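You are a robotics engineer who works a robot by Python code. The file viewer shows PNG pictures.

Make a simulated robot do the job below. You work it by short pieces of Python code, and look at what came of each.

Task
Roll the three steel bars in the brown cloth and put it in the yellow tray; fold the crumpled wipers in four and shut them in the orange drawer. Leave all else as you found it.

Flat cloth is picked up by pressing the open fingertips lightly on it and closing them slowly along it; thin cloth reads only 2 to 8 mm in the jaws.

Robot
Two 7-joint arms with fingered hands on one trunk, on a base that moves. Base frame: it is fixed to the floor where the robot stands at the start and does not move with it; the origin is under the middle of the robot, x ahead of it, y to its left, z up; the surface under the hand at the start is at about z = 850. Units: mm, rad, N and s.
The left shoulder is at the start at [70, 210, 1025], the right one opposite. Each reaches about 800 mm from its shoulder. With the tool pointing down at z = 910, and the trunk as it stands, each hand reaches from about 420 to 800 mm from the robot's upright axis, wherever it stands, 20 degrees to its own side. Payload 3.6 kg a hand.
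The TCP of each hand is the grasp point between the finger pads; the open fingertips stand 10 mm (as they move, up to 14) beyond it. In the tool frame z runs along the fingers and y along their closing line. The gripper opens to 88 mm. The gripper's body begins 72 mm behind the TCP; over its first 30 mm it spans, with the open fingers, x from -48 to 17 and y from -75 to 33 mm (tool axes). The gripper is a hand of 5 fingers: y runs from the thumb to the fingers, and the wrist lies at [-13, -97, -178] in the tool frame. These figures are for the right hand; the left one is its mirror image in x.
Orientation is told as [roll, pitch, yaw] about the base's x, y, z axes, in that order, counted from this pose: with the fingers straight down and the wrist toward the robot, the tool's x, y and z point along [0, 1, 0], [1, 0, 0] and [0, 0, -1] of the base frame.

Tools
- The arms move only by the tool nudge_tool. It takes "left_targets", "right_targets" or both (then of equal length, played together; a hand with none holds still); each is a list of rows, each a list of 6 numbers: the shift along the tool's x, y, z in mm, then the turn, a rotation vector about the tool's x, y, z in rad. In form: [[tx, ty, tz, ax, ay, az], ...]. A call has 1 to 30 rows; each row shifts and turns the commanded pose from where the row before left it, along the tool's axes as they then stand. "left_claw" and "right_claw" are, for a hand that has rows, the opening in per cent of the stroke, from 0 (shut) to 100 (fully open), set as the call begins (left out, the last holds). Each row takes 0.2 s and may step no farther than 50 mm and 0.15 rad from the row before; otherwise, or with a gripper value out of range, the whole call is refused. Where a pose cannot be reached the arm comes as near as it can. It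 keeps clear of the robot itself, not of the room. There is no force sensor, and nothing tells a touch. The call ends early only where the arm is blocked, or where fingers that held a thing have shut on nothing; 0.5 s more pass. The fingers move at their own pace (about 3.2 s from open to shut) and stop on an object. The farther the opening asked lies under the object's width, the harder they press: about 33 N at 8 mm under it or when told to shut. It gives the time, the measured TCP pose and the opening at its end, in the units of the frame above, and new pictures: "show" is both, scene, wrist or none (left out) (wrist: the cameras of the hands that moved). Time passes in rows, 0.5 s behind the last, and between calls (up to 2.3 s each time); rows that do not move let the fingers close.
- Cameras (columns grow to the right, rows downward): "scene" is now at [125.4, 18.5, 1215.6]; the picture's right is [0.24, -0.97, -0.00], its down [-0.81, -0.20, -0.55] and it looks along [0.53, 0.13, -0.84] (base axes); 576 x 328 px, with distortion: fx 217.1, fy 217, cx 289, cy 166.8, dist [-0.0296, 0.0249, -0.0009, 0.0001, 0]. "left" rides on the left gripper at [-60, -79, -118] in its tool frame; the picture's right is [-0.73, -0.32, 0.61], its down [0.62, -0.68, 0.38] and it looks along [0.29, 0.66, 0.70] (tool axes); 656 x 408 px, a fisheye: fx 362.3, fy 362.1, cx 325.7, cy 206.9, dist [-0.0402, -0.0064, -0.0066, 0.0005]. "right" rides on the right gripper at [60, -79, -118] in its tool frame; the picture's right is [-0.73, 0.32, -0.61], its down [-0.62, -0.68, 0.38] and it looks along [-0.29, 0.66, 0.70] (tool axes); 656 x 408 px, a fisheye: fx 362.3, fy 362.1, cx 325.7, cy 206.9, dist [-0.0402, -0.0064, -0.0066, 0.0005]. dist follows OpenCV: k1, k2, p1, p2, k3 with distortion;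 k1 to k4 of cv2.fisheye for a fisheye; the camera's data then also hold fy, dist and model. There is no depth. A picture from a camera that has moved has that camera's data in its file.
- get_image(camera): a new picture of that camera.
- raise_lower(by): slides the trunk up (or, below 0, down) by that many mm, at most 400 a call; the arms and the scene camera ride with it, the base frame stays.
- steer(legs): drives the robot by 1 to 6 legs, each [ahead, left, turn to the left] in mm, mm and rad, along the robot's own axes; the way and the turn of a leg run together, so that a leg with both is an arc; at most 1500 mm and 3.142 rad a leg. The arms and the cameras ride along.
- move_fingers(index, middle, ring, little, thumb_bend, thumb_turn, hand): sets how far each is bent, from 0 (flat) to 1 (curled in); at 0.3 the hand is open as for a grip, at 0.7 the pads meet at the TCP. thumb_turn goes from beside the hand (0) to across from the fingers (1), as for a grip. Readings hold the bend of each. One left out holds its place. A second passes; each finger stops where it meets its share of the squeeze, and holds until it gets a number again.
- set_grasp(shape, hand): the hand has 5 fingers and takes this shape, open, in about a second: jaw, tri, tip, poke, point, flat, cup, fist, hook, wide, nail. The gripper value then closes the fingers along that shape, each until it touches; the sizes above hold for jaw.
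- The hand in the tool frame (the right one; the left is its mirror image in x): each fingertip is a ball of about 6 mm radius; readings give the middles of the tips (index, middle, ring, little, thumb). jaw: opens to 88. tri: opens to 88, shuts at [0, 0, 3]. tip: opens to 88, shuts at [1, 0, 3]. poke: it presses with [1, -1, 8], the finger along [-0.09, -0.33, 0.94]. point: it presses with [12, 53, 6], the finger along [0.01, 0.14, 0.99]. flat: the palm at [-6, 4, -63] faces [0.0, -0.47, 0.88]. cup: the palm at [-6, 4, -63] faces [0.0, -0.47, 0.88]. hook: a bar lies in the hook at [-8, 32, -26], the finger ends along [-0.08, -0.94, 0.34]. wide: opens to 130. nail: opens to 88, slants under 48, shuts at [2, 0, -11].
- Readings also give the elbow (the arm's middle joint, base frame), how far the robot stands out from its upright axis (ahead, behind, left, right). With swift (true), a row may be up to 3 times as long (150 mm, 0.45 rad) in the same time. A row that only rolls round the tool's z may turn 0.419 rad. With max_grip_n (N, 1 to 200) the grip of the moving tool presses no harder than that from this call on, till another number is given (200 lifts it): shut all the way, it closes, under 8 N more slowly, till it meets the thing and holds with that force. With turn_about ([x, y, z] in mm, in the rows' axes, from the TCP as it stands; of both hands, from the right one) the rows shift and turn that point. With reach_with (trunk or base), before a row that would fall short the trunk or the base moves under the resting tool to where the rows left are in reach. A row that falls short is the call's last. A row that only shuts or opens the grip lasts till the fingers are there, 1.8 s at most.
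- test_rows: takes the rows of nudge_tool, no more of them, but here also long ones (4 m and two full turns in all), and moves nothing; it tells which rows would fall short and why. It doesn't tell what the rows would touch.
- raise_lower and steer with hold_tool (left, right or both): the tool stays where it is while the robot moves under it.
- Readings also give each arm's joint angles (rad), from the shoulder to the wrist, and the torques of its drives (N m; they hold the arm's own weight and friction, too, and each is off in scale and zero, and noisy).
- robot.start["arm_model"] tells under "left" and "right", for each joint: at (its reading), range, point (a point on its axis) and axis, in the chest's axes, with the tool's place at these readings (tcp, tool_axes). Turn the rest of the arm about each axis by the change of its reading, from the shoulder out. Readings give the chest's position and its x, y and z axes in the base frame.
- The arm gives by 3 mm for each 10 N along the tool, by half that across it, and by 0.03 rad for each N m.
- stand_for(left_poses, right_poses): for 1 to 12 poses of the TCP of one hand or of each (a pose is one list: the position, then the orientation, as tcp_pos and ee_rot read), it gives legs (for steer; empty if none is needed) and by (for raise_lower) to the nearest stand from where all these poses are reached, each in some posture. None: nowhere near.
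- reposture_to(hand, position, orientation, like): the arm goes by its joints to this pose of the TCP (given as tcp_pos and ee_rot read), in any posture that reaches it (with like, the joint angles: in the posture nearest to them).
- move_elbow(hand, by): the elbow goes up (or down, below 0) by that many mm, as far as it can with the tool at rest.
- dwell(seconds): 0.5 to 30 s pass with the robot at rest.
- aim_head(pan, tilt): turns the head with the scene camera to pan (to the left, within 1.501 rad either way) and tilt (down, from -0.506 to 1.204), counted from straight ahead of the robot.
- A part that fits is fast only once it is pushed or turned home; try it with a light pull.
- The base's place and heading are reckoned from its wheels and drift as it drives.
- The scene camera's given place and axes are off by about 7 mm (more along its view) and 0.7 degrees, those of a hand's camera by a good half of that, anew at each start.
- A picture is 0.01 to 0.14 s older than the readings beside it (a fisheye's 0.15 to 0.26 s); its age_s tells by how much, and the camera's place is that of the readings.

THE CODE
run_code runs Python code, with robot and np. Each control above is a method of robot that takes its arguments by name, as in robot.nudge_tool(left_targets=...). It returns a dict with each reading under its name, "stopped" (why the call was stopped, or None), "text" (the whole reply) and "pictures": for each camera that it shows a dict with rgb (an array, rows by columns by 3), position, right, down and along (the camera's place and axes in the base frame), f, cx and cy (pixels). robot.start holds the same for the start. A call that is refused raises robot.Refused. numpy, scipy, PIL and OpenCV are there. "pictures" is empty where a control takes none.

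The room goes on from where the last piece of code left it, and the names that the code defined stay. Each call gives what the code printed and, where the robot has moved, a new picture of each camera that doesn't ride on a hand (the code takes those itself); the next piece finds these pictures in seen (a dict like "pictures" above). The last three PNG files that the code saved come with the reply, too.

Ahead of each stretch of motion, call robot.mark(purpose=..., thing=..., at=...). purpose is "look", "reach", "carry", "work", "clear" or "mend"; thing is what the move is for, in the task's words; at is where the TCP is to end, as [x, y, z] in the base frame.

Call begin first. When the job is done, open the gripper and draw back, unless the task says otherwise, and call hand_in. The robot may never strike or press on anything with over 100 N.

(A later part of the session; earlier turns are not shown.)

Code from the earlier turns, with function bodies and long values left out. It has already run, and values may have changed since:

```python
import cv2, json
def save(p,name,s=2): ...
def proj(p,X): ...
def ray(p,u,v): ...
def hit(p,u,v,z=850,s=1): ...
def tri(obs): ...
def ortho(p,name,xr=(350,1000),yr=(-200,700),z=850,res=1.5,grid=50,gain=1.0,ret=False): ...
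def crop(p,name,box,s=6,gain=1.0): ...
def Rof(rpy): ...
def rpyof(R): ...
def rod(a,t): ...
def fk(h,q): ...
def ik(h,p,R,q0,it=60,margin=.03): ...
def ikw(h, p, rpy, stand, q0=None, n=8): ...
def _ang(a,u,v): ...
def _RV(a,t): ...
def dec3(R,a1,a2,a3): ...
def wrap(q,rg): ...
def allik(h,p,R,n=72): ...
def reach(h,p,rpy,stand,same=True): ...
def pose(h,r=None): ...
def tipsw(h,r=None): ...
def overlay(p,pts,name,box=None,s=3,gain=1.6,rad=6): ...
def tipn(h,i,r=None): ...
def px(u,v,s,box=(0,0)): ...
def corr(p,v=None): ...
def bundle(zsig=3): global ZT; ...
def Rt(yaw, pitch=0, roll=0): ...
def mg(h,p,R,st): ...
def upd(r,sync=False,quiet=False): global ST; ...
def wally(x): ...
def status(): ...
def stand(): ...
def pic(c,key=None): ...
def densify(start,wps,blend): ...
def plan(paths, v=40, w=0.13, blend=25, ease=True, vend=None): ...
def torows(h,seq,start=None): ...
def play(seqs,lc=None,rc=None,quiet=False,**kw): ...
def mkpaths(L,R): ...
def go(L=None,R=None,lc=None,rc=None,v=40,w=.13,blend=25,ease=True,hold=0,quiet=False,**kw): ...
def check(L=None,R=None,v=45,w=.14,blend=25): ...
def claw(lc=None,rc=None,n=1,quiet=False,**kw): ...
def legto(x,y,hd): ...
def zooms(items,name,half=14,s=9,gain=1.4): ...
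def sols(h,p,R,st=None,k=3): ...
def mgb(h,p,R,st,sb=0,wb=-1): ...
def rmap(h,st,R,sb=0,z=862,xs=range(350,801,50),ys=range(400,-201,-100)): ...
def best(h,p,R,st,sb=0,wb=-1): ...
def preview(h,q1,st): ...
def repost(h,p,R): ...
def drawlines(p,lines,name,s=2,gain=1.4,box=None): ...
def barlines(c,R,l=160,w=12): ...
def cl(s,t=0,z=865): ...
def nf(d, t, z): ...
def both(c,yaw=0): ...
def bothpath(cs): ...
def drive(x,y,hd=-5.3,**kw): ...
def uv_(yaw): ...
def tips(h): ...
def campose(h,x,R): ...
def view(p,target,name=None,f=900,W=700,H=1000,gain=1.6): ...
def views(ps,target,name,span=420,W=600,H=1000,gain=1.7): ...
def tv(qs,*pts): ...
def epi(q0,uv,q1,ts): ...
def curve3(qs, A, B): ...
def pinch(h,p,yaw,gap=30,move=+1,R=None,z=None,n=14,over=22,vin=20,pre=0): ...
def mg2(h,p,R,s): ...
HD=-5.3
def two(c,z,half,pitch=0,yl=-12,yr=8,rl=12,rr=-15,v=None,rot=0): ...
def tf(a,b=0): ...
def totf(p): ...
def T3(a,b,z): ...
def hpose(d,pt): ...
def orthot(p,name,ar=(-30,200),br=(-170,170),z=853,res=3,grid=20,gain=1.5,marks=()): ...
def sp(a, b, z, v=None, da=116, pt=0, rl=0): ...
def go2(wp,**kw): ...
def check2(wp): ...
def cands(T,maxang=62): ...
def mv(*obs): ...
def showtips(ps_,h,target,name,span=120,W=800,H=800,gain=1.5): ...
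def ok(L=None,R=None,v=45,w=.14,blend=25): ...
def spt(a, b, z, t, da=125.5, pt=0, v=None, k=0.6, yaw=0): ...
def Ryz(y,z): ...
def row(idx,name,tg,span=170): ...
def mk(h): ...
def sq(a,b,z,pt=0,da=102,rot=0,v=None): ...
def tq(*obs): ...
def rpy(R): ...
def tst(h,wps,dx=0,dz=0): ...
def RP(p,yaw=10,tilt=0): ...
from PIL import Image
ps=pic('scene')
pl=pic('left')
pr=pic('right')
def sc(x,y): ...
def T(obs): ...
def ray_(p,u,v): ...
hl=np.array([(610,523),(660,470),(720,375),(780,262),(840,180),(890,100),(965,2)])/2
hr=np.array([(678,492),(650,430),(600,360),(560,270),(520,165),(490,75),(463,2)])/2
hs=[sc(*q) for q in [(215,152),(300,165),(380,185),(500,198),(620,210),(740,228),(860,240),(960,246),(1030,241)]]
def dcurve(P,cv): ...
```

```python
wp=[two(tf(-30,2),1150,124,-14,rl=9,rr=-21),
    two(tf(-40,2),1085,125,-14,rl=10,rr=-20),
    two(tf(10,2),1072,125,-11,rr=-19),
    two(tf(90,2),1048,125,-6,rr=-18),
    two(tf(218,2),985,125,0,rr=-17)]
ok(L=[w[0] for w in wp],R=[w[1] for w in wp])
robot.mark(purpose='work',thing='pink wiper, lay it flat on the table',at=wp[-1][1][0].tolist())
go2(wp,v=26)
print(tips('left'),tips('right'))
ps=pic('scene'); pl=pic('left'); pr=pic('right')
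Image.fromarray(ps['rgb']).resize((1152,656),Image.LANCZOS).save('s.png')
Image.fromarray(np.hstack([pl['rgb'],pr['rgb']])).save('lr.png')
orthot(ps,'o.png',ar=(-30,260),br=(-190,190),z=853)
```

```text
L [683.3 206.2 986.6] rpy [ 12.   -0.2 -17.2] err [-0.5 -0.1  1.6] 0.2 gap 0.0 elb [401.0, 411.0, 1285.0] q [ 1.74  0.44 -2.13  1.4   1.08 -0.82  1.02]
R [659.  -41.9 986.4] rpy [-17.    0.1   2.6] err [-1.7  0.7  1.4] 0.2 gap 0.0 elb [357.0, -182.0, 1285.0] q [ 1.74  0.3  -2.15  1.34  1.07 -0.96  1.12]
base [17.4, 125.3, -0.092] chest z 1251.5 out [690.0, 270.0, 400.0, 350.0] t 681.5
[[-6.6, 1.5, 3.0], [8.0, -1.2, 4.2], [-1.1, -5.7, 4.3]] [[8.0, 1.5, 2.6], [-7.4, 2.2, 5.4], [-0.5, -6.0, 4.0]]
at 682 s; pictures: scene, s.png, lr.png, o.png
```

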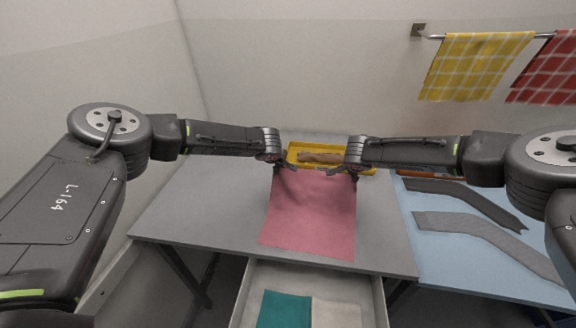

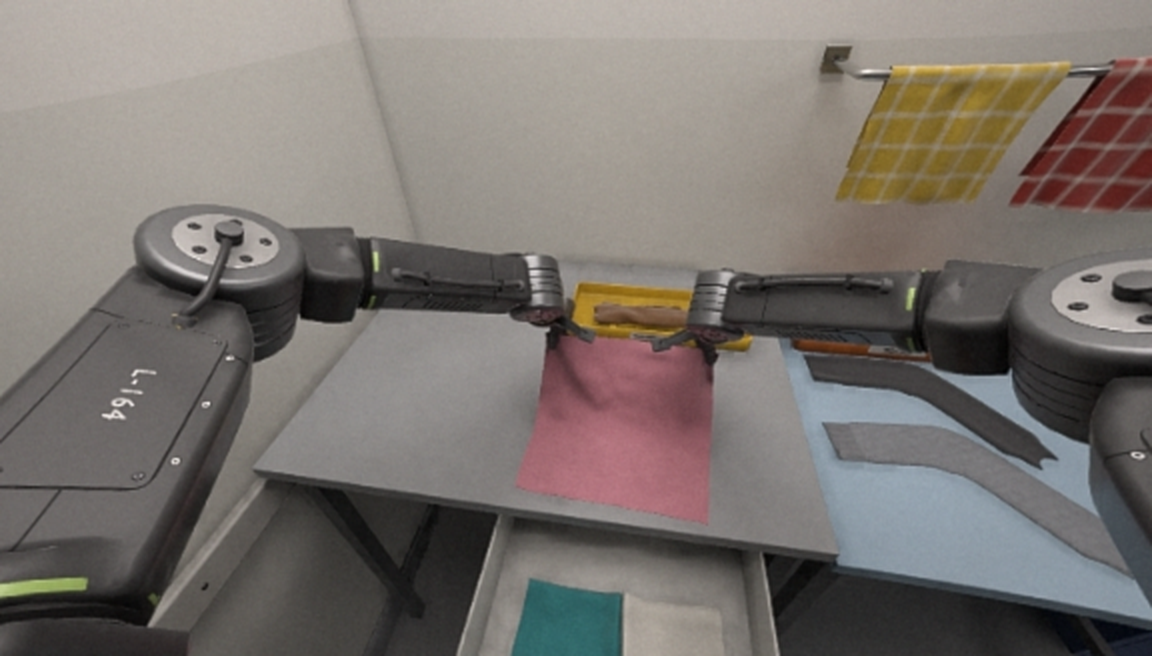

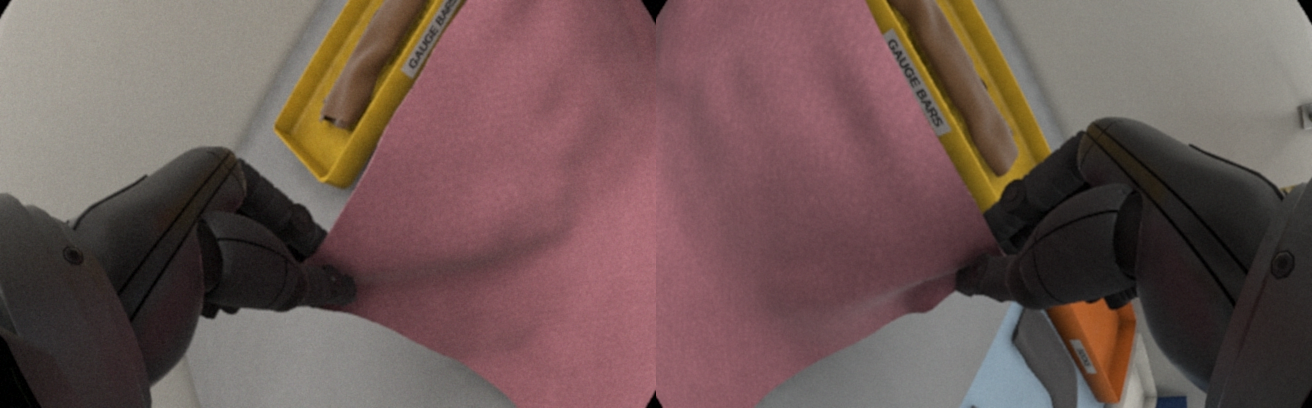

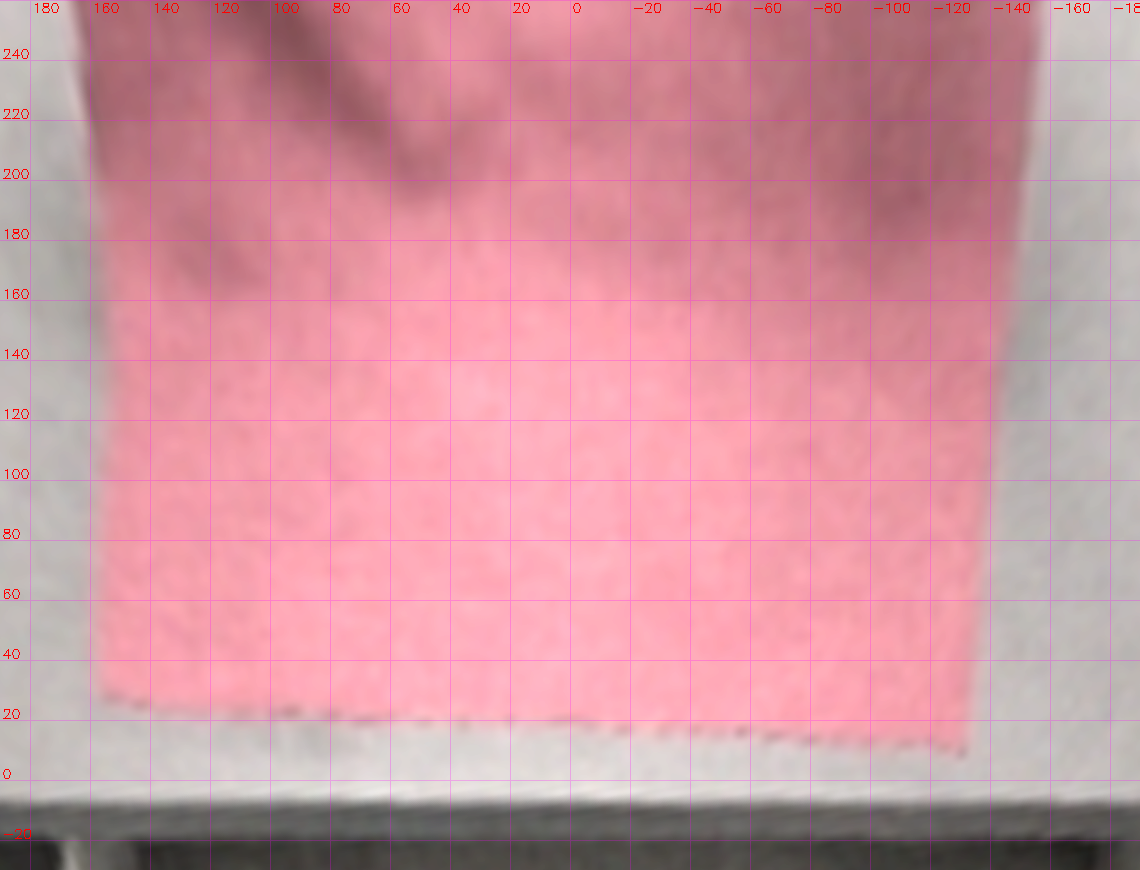

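```python
wp=[two(tf(150,9),962,125,10,yr=14,rr=-14,rot=-2),
    two(tf(85,14),922,126,22,yr=14,rr=-13,rot=-3),
    two(tf(43,16),881,127,28,yr=14,rr=-12,rot=-3.5,v=14)]
for w_ in wp: print(np.round(totf(w_[0][0])),np.round(totf(w_[1][0])))
ok(L=[w[0] for w in wp],R=[w[1] for w in wp])
robot.mark(purpose='work',thing='pink wiper, first fold',at=wp[-1][1][0].tolist())
go2(wp,v=24)
print(tips('left'),tips('right'))
ps=pic('scene'); pl=pic('left'); pr=pic('right')
Image.fromarray(np.clip(np.hstack([pl['rgb'],pr['rgb']])*1.3,0,255).astype('uint8')).save('lr.png')
orthot(ps,'o.png',ar=(-30,220),br=(-190,200),z=853)
```

```text
[154. 134.] [ 146. -116.]
[ 92. 140.] [  78. -112.]
[ 51. 143.] [  35. -111.]
L [518.9 237.2 881.4] rpy [ 11.9 -28.  -20.7] err [ 0.2 -0.3  0.4] 0.1 gap 0.0 elb [326.0, 520.0, 1150.0] q [ 1.16  0.83 -2.05  2.04 -0.39 -1.22  1.78]
R [478.4 -13.3 881.6] rpy [-12.1 -27.9   5.3] err [-1.5  0.2  0.6] 0.2 gap 0.0 elb [179.0, -265.0, 1028.0] q [ 0.49  0.66 -1.3   2.03 -0.5  -1.28  1.28]
base [17.4, 125.3, -0.092] chest z 1252.9 out [510.0, 270.0, 490.0, 440.0] t 685.8
[[-6.6, 1.5, 3.0], [7.6, -1.8, 3.1], [-1.1, -5.7, 4.3]] [[8.0, 1.5, 2.6], [-7.4, 2.2, 5.4], [-0.5, -6.0, 4.0]]
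at 686 s; pictures: scene, lr.png, o.png
```

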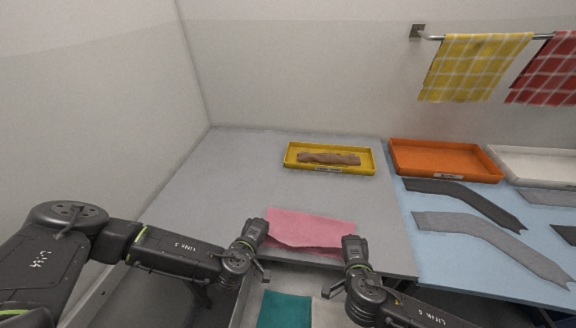

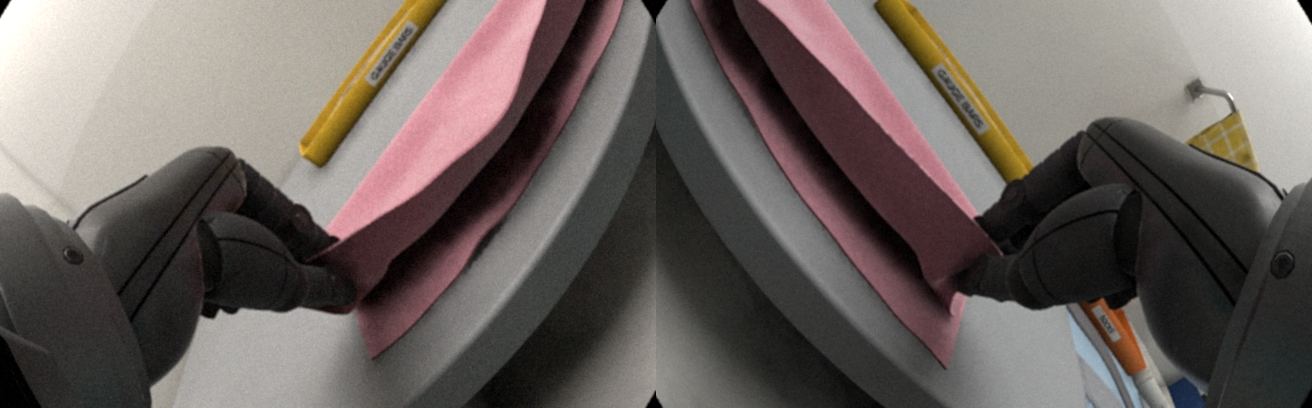

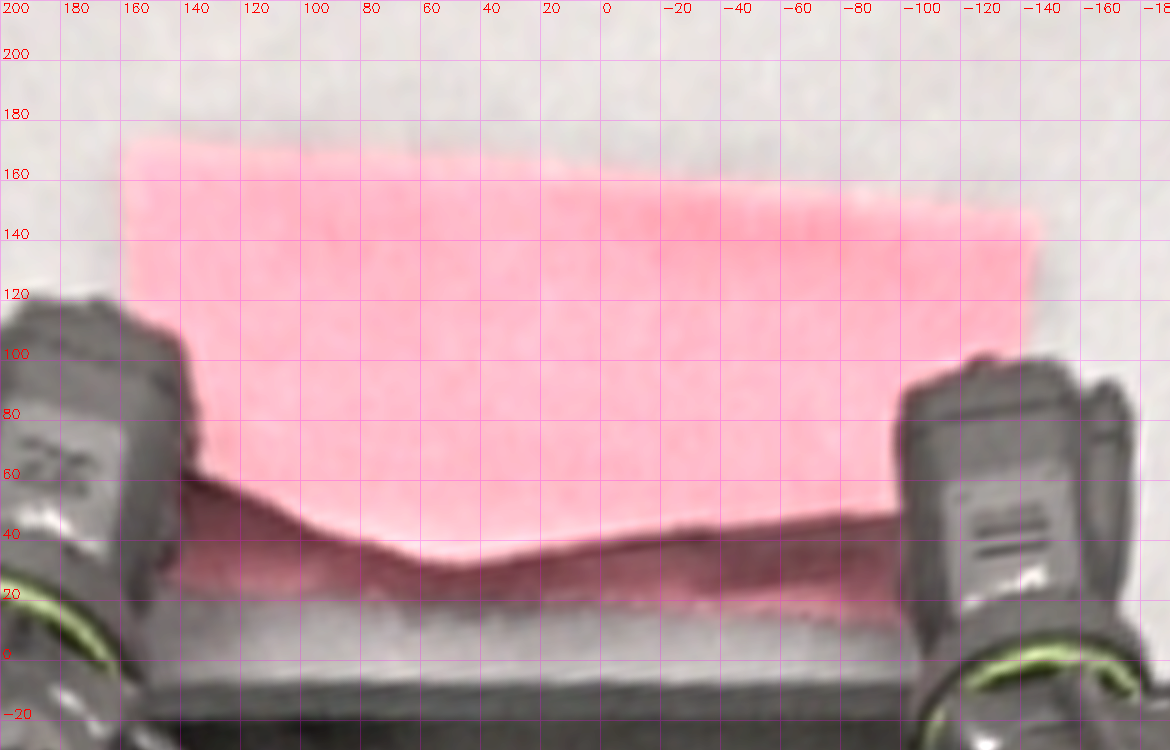

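```python
showtips([pl,ps],'left',pose('left')[0],'t.png',span=150,gain=1.7)
showtips([pr,ps],'right',pose('right')[0],'t2.png',span=150,gain=1.7)
print(np.round(totf(hit(pl,374,359,z=852))), np.round(totf(hit(pr,948-656,367,z=852))))
```

```text
[ 27. 156.] [  10. -132.]
at 686 s; pictures: t.png, t2.png
```

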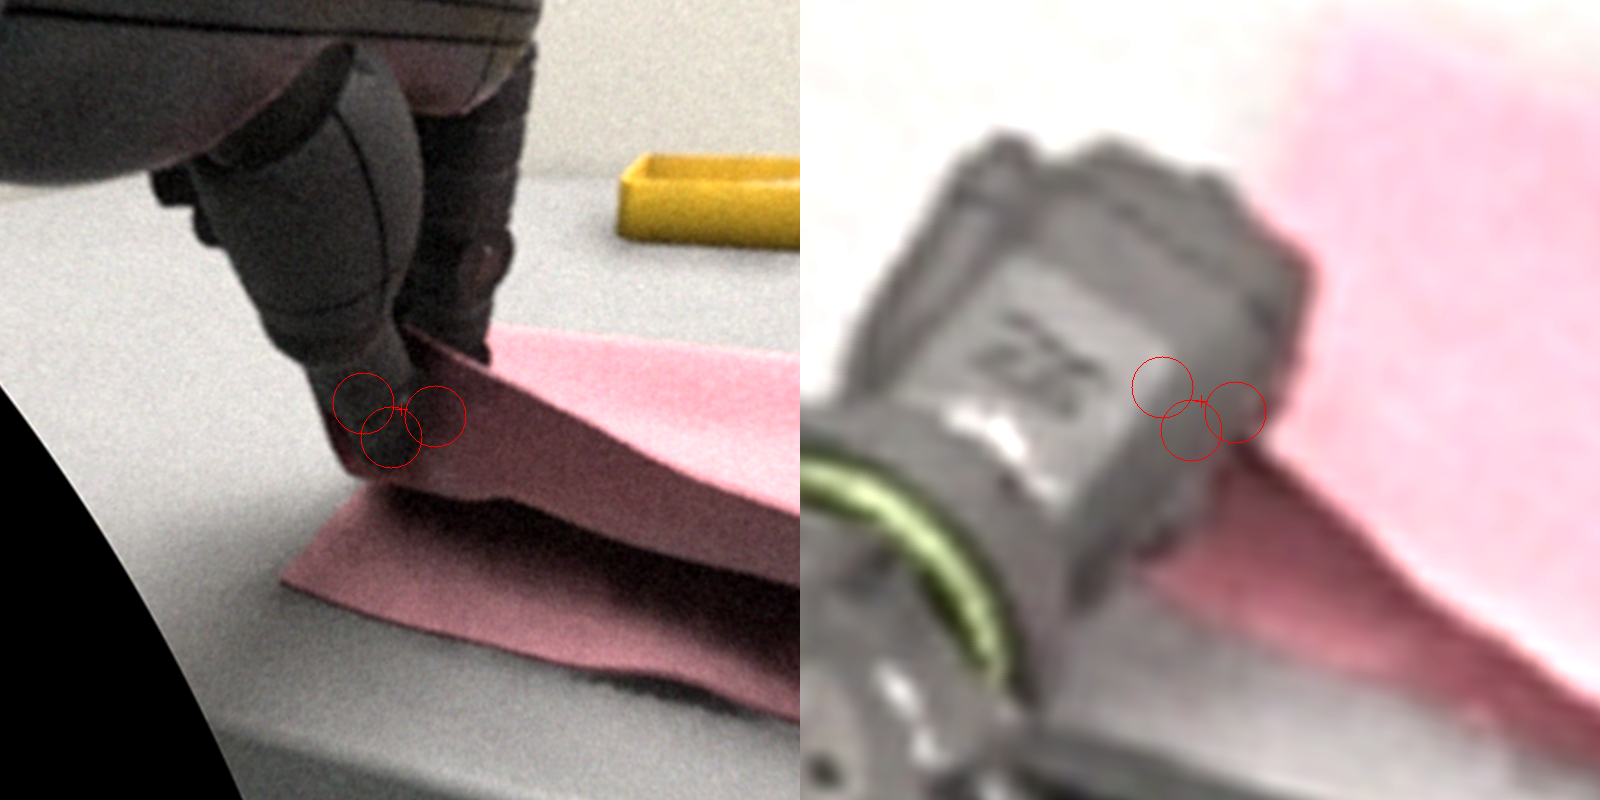

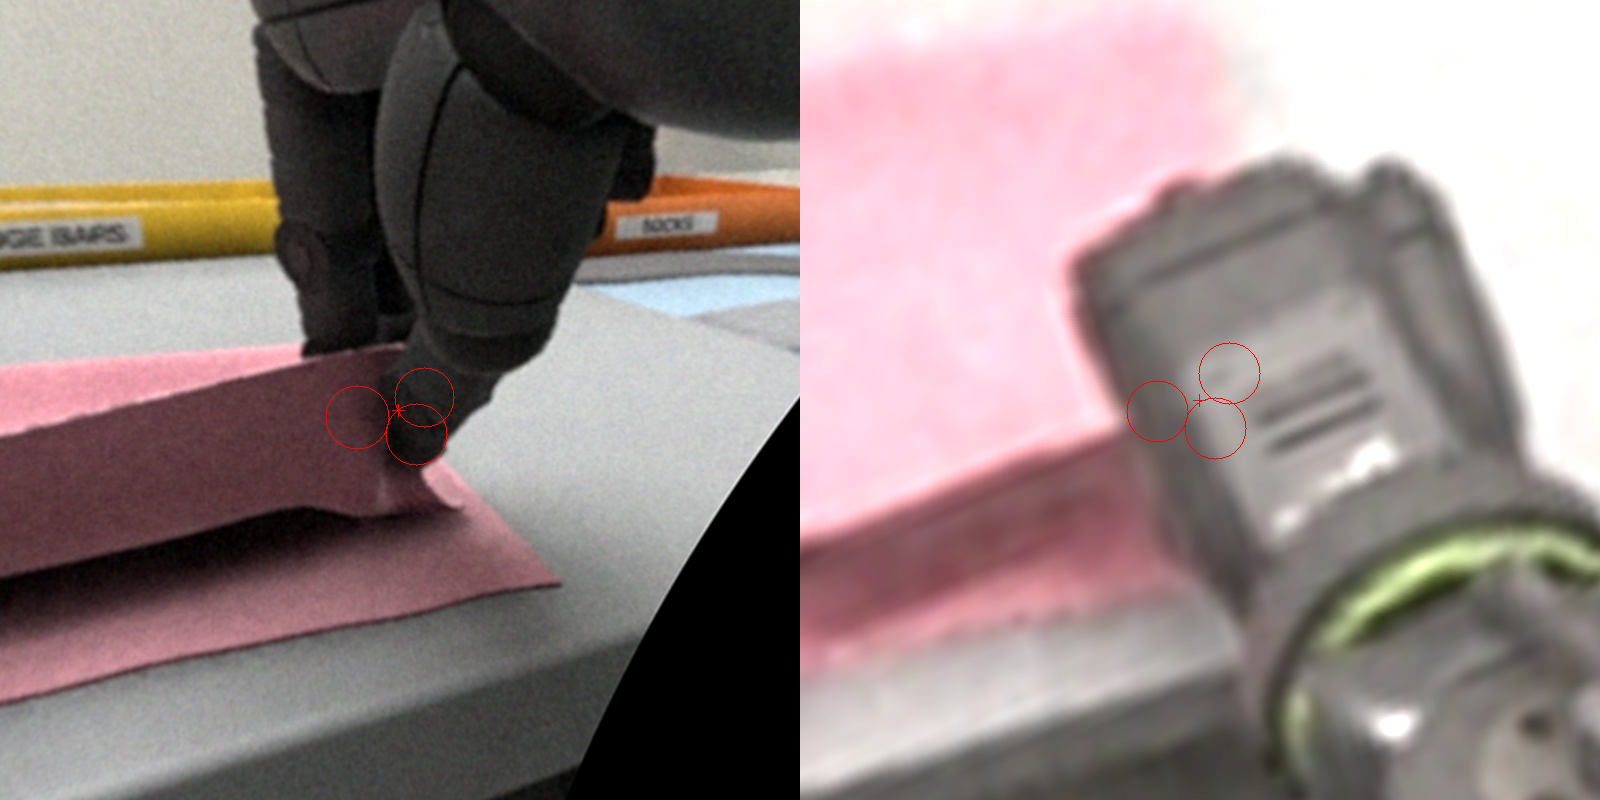

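```python
def pinkmask(p):
    im=cv2.GaussianBlur(p['rgb'].astype(np.float32),(0,0),0.8)
    return (im[...,0]-im[...,1])/(im[...,0]+im[...,1]+20)
import cv2
def samp(M,p,X):
    u,v=np.array(proj(p,X)).ravel()[:2]
    if not(1<u<M.shape[1]-2 and 1<v<M.shape[0]-2): return np.nan
    return float(cv2.getRectSubPix(M,(1,1),(float(u),float(v)))[0,0])
Ms,Ml,Mr=pinkmask(ps),pinkmask(pl),pinkmask(pr)
for b in (130,100,60,20,-20,-60,-90,-110):
    # scene silhouette at this b for several heights, then which height is on the wrist silhouette
    res=[]
    for z in (856,860,864,868,872,876):
        aa=np.arange(110,200,0.5); v=np.array([samp(Ms,ps,T3(a,b,z)) for a in aa])
        ae=aa[np.where(v>0.1)[0].max()]
        p_,M=(pl,Ml) if b>10 else (pr,Mr)
        res.append((z,ae,round(samp(M,p_,T3(ae,b,z)),2)))
    print(b,res)
```

```text
130 [(856, np.float64(168.5), 0.17), (860, np.float64(165.5), 0.17), (864, np.float64(162.0), 0.12), (868, np.float64(159.0), 0.02), (872, np.float64(156.0), 0.0), (876, np.float64(153.0), 0.01)]
100 [(856, np.float64(167.0), 0.18), (860, np.float64(164.0), 0.17), (864, np.float64(161.0), 0.13), (868, np.float64(158.0), 0.02), (872, np.float64(154.5), 0.01), (876, np.float64(151.5), 0.01)]
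60 [(856, np.float64(165.0), 0.18), (860, np.float64(162.0), 0.17), (864, np.float64(158.5), 0.14), (868, np.float64(155.5), 0.03), (872, np.float64(152.5), 0.01), (876, np.float64(149.5), 0.01)]
20 [(856, np.float64(162.0), 0.17), (860, np.float64(159.0), 0.17), (864, np.float64(156.0), 0.15), (868, np.float64(153.0), 0.04), (872, np.float64(150.0), 0.01), (876, np.float64(147.0), 0.01)]
-20 [(856, np.float64(158.0), 0.19), (860, np.float64(155.0), 0.18), (864, np.float64(152.0), 0.14), (868, np.float64(149.0), 0.0), (872, np.float64(145.5), -0.0), (876, np.float64(142.5), -0.0)]
-60 [(856, np.float64(153.5), 0.19), (860, np.float64(150.5), 0.18), (864, np.float64(147.5), 0.13), (868, np.float64(144.5), 0.0), (872, np.float64(141.5), -0.0), (876, np.float64(138.5), -0.0)]
-90 [(856, np.float64(150.5), 0.19), (860, np.float64(147.5), 0.18), (864, np.float64(144.5), 0.11), (868, np.float64(141.5), 0.0), (872, np.float64(138.5), -0.0), (876, np.float64(135.5), 0.0)]
-110 [(856, np.float64(149.0), 0.16), (860, np.float64(146.0), 0.17), (864, np.float64(143.0), 0.09), (868, np.float64(140.0), -0.0), (872, np.float64(137.0), -0.0), (876, np.float64(134.0), 0.0)]
at 686 s; pictures: none, as the robot has not moved
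```

```python
w1=two(tf(44,16),874,127,28,yr=14,rr=-12,rot=-3.0,v=8)
w2=two(tf(27,16),898,130,26,yr=14,rr=-12,rot=-3.0,v=14)
robot.mark(purpose='work',thing='pink wiper, first fold',at=w1[1][0].tolist())
go2([w1])
robot.mark(purpose='clear',thing='pink wiper',at=w2[1][0].tolist())
claw(lc=30,rc=30,n=3,quiet=True)
go2([w2])
ps=pic('scene'); pl=pic('left'); pr=pic('right')
Image.fromarray(np.clip(np.hstack([pl['rgb'],pr['rgb']])*1.3,0,255).astype('uint8')).save('lr.png')
orthot(ps,'o.png',ar=(-30,220),br=(-190,200),z=855)
```

```text
L [518.2 237.7 874.8] rpy [ 12.1 -28.5 -20.3] err [-0.4  0.2  0.8] 0.5 gap 0.0 elb [325.0, 517.0, 1144.0] q [ 1.13  0.82 -2.04  2.02 -0.41 -1.23  1.8 ]
R [480.5 -13.6 875.2] rpy [-12.1 -27.9   5.8] err [-1.5  0.2  1.2] 0.1 gap 0.0 elb [178.0, -265.0, 1027.0] q [ 0.49  0.66 -1.3   2.01 -0.51 -1.25  1.29]
base [17.4, 125.3, -0.092] chest z 1252.9 out [510.0, 270.0, 490.0, 440.0] t 686.8
L [502.2 241.9 898.2] rpy [ 11.9 -26.  -20.3] err [ 0.1 -0.2  0.2] 0.1 gap 30.6 elb [320.0, 531.0, 1158.0] q [ 1.18  0.88 -2.04  2.15 -0.33 -1.26  1.72]
R [463.8 -15.2 898.6] rpy [-12.  -26.3   5.8] err [-0.8  0.   0.6] 0.3 gap 29.9 elb [162.1, -268.0, 1021.0] q [ 0.42  0.67 -1.2   2.13 -0.46 -1.3   1.16]
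base [17.4, 125.3, -0.092] chest z 1251.8 out [510.0, 270.0, 500.0, 450.0] t 689.8
at 690 s; pictures: scene, lr.png, o.png
```

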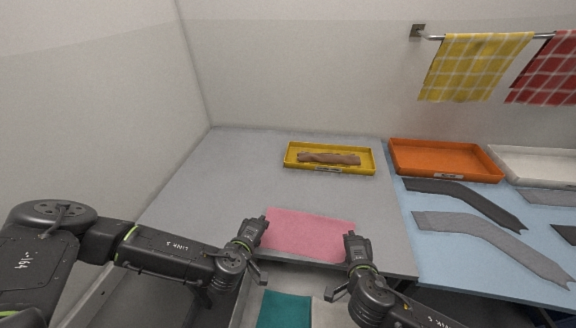

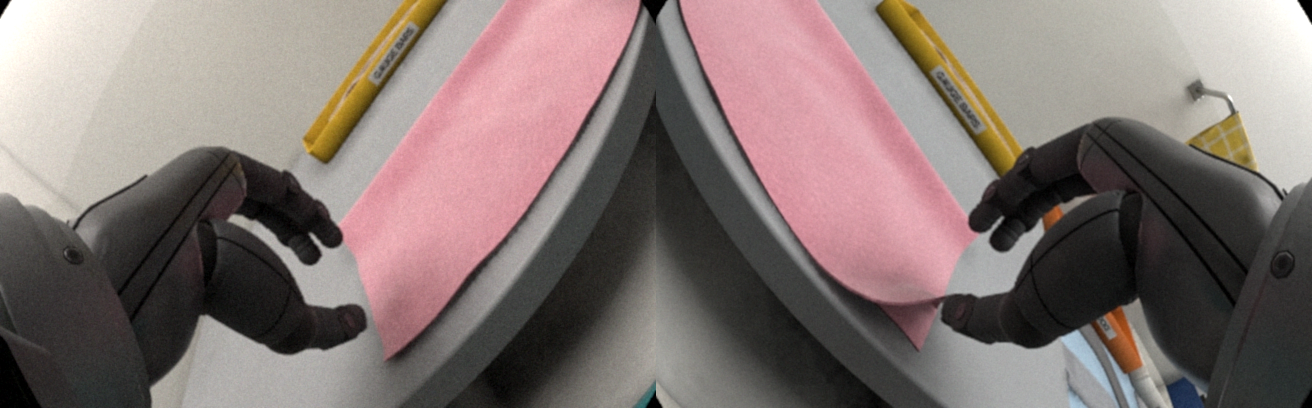

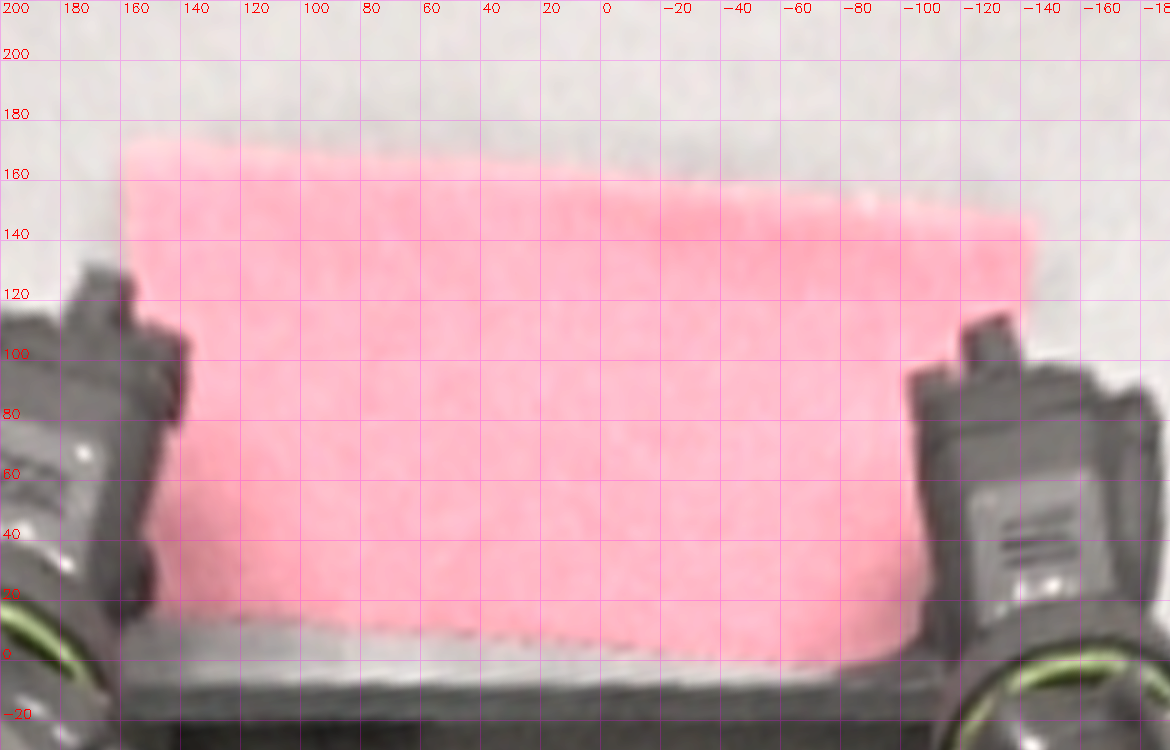

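```python
showtips([pr,ps],'right',pose('right')[0],'t2.png',span=170,gain=1.7)
orthot(pr,'o2.png',ar=(-30,180),br=(-180,60),z=854,res=4)
orthot(pl,'o3.png',ar=(-30,190),br=(-40,200),z=854,res=4)
print([np.round(np.r_[totf(t),t[2]]) for t in tipsw('right')])
```

```text
[array([  38., -104.,  904.]), array([  40., -118.,  906.]), array([  -6., -129.,  940.]), array([  -8., -138.,  947.]), array([   2., -118.,  887.])]
at 690 s; pictures: t2.png, o2.png, o3.png
```

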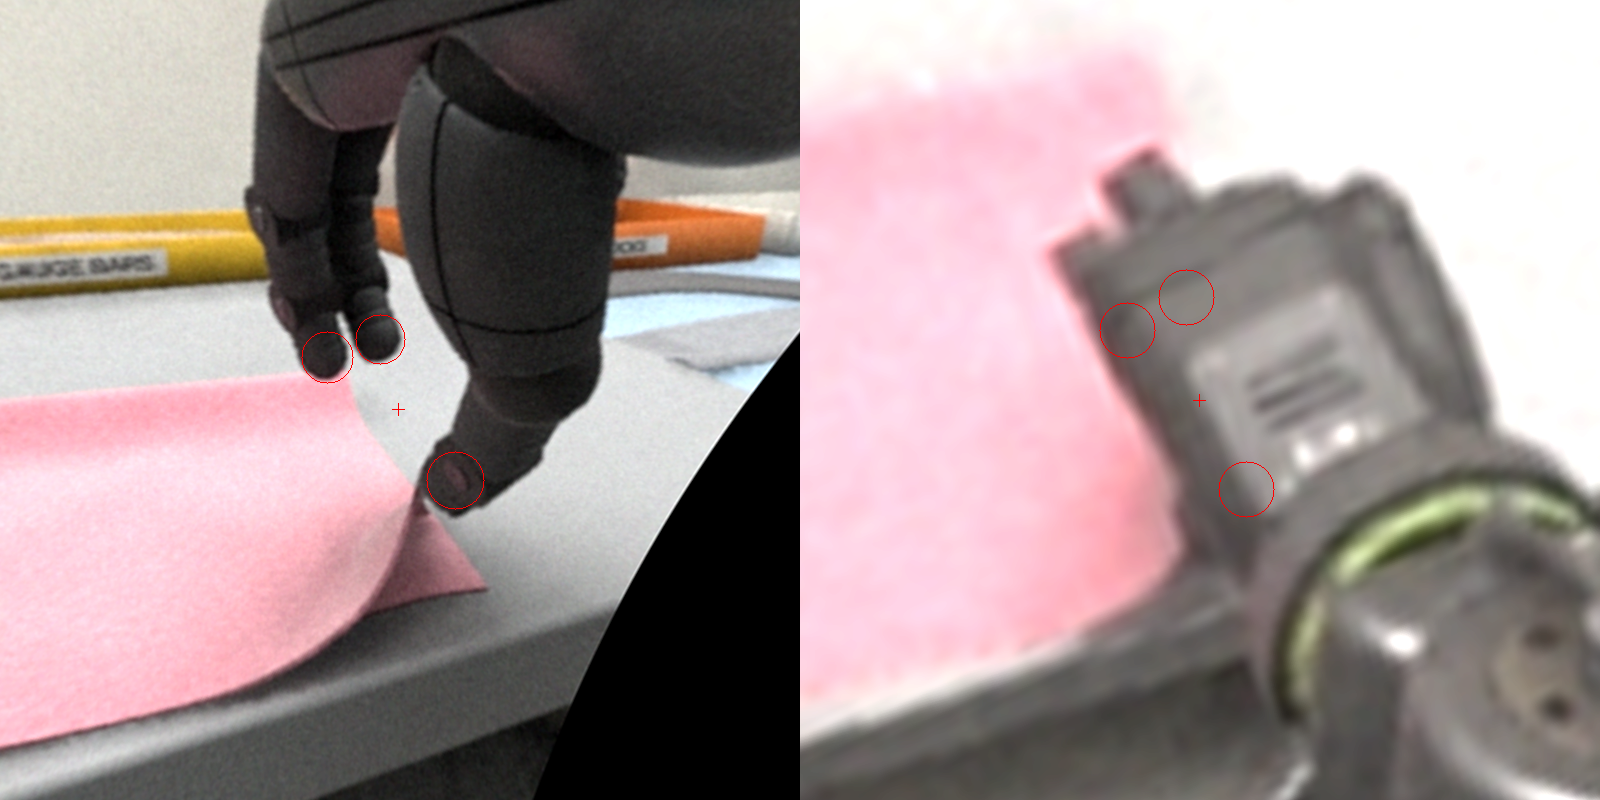

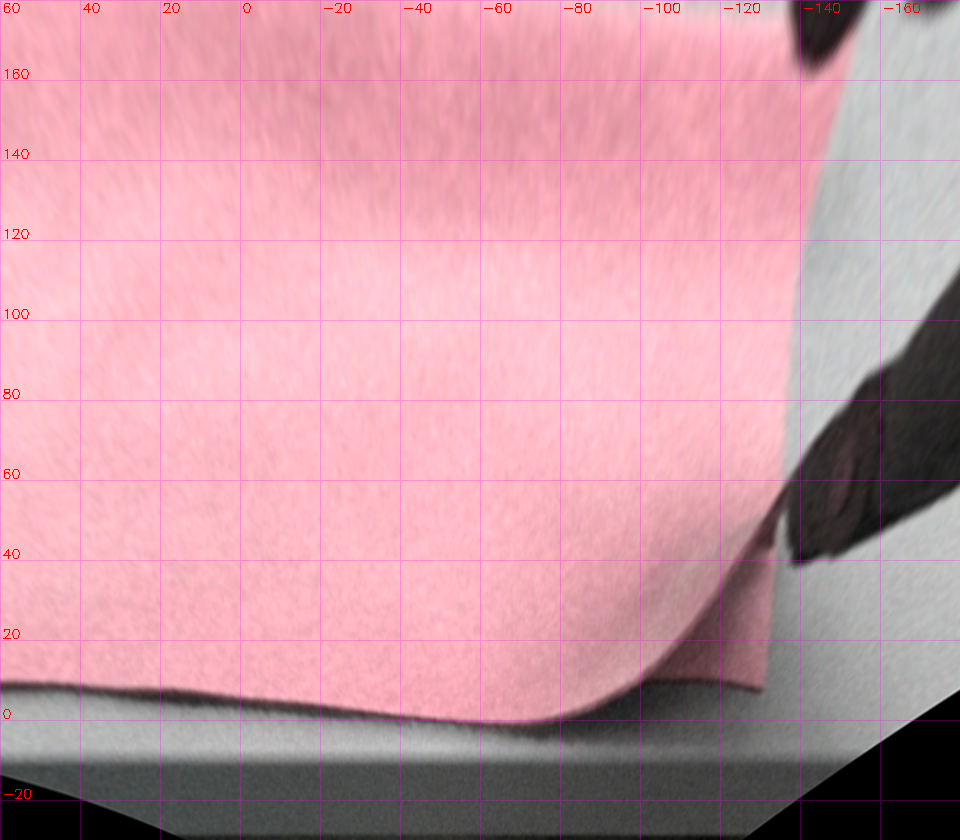

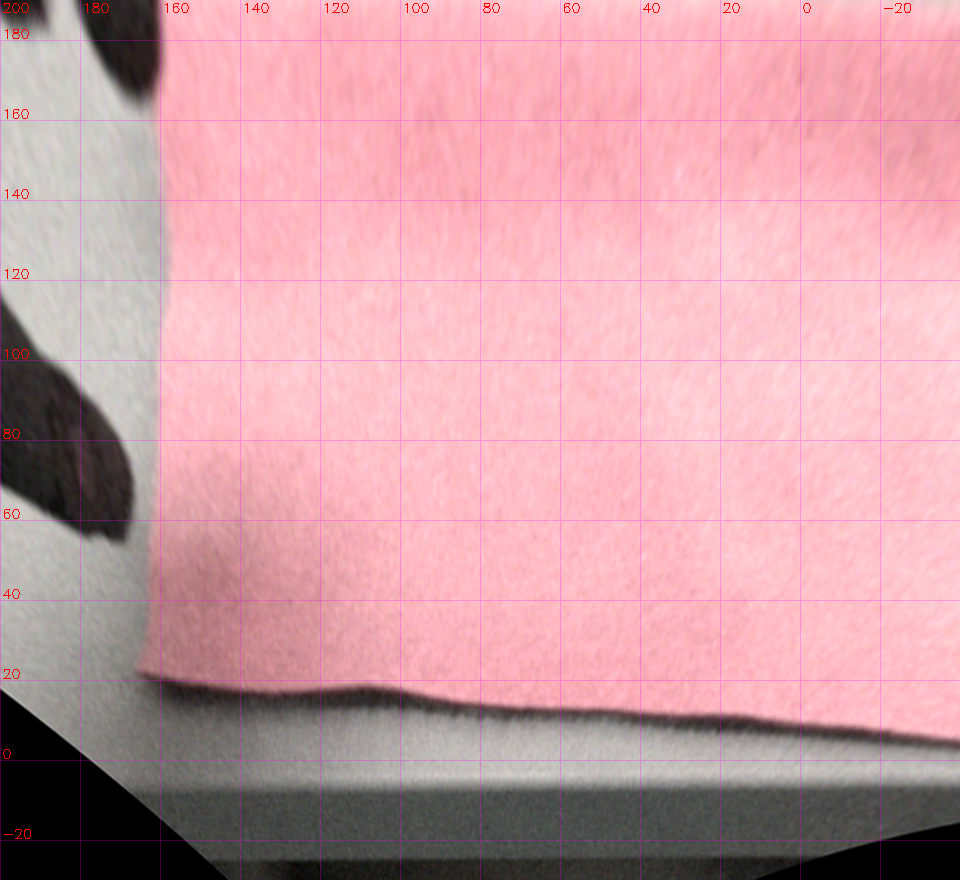

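```python
rot=-3.9
RF=Rt(HD-90+rot); RN=Rt(HD+90+rot)
Lw=[(T3(45,146,908),Rt(HD-20,21,9)),(T3(78,125,916),Rt(HD-38,12,4)),(T3(125,72,910),Rt(HD-68,5,0)),(T3(137,8,895),RF),(T3(137,7,882),RF,12)]
Rw=[(T3(12,-124,916),Rt(HD+12,22,-9)),(T3(26,-104,922),Rt(HD+28,14,-3)),(T3(33,-48,908),Rt(HD+60,6)),(T3(34,13,895),RN),(T3(34,14,882),RN,12)]
ok(L=Lw,R=Rw)
robot.mark(purpose='reach',thing='pink wiper, middle of the folded strip',at=Rw[-1][0].tolist())
go(L=Lw,R=Rw,lc=58,rc=58,v=30)
ps=pic('scene'); pl=pic('left'); pr=pic('right')
Image.fromarray(np.clip(np.hstack([pl['rgb'],pr['rgb']])*1.3,0,255).astype('uint8')).save('lr.png')
orthot(ps,'o.png',ar=(-30,220),br=(-190,200),z=855)
```

```text
L [592.6  93.5 882.8] rpy [  0.4   0.2 -99.2] err [ 0.5 -0.8  0.8] 0.5 gap 56.8 elb [412.0, 322.0, 1225.0] q [ 1.56  0.13 -2.4   0.91 -0.15  0.76  1.51]
R [489.3 110.8 882.3] rpy [-0.1 -0.1 80.6] err [-0.8  0.   0.3] 0.2 gap 57.7 elb [311.0, -218.0, 1119.0] q [ 1.09  0.44 -1.51  1.55  1.44 -0.83 -0.52]
base [17.4, 125.3, -0.092] chest z 1250.9 out [640.0, 270.0, 310.0, 380.0] t 693.8
at 694 s; pictures: scene, lr.png, o.png
```

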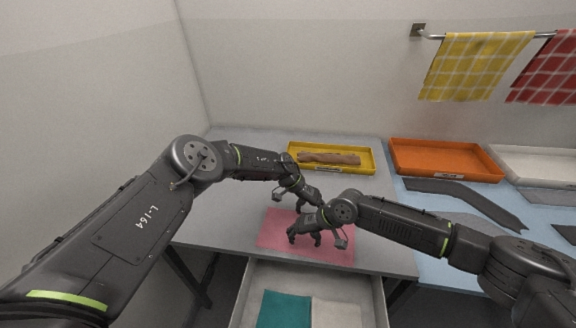

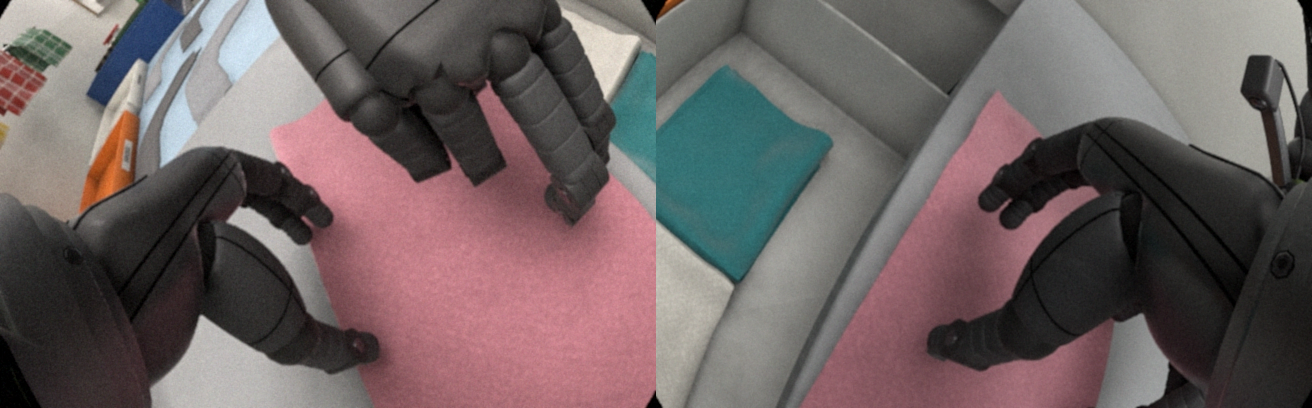

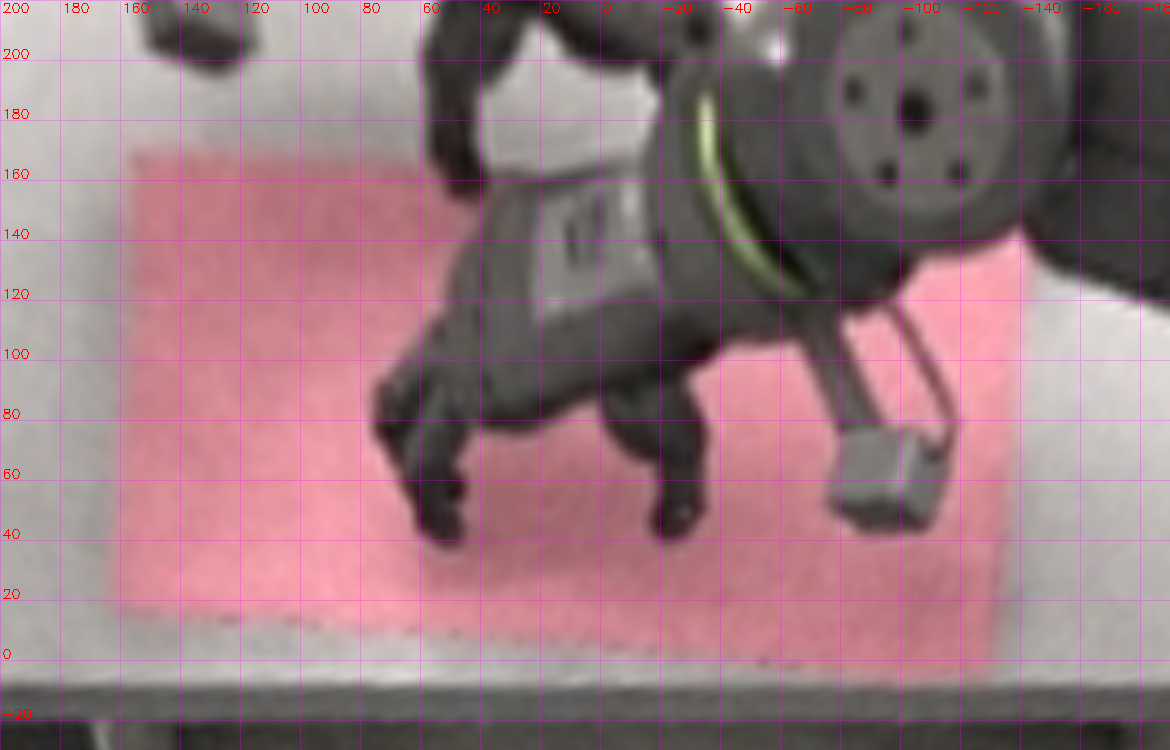

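```python
pF=T3(135,7,860.6); pN=T3(33,14,860.2)
robot.mark(purpose='reach',thing='pink wiper, middle of the folded strip',at=pN.tolist())
go(L=[(pF,RF,9)],R=[(pN,RN,9)])
pl0=pic('left'); pr0=pic('right')
claw(lc=0,rc=0,n=5,max_grip_n=7.5)
print(tips('left'),tips('right'))
ps=pic('scene'); pl=pic('left'); pr=pic('right')
Image.fromarray(np.clip(np.vstack([np.hstack([pl0['rgb'],pr0['rgb']]),np.hstack([pl['rgb'],pr['rgb']])])*1.3,0,255).astype('uint8')).save('lr.png')
showtips([pl,ps],'left',pose('left')[0],'t.png',span=150,gain=1.7)
showtips([pr,ps],'right',pose('right')[0],'t2.png',span=150,gain=1.7)
```

```text
L [590.3  93.6 862.2] rpy [  0.4   0.1 -99.2] err [ 0.2 -0.9  1.6] 0.4 gap 56.8 elb [409.0, 324.0, 1200.0] q [ 1.46  0.14 -2.31  0.85 -0.27  0.77  1.54]
R [488.  111.9 862.3] rpy [-0.1 -0.2 80.6] err [-1.2  1.   2.1] 0.3 gap 58.0 elb [308.0, -212.0, 1109.0] q [ 1.05  0.43 -1.52  1.5   1.44 -0.8  -0.56]
base [17.4, 125.3, -0.092] chest z 1252.0 out [640.0, 270.0, 310.0, 380.0] t 695.2
L [590.   94.  863.2] rpy [  0.3   0.3 -99.1] err [-0.1 -0.5  2.6] 0.4 gap 0.0 elb [409.0, 324.0, 1201.0] q [ 1.47  0.14 -2.31  0.85 -0.27  0.77  1.54]
R [487.9 111.8 862.2] rpy [-0.1 -0.1 80.6] err [-1.3  0.9  2. ] 0.2 gap 0.5 elb [309.0, -212.0, 1109.0] q [ 1.05  0.42 -1.52  1.5   1.44 -0.8  -0.56]
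base [17.4, 125.3, -0.092] chest z 1251.9 out [640.0, 270.0, 310.0, 380.0] t 699.7
[[-8.3, 0.8, 3.7], [7.9, 2.8, 2.7], [0.3, -10.8, 3.8]] [[7.3, 1.0, 3.2], [-7.2, 4.2, 3.5], [-1.3, -11.9, 2.3]]
at 700 s; pictures: scene, lr.png, t.png, t2.png
```

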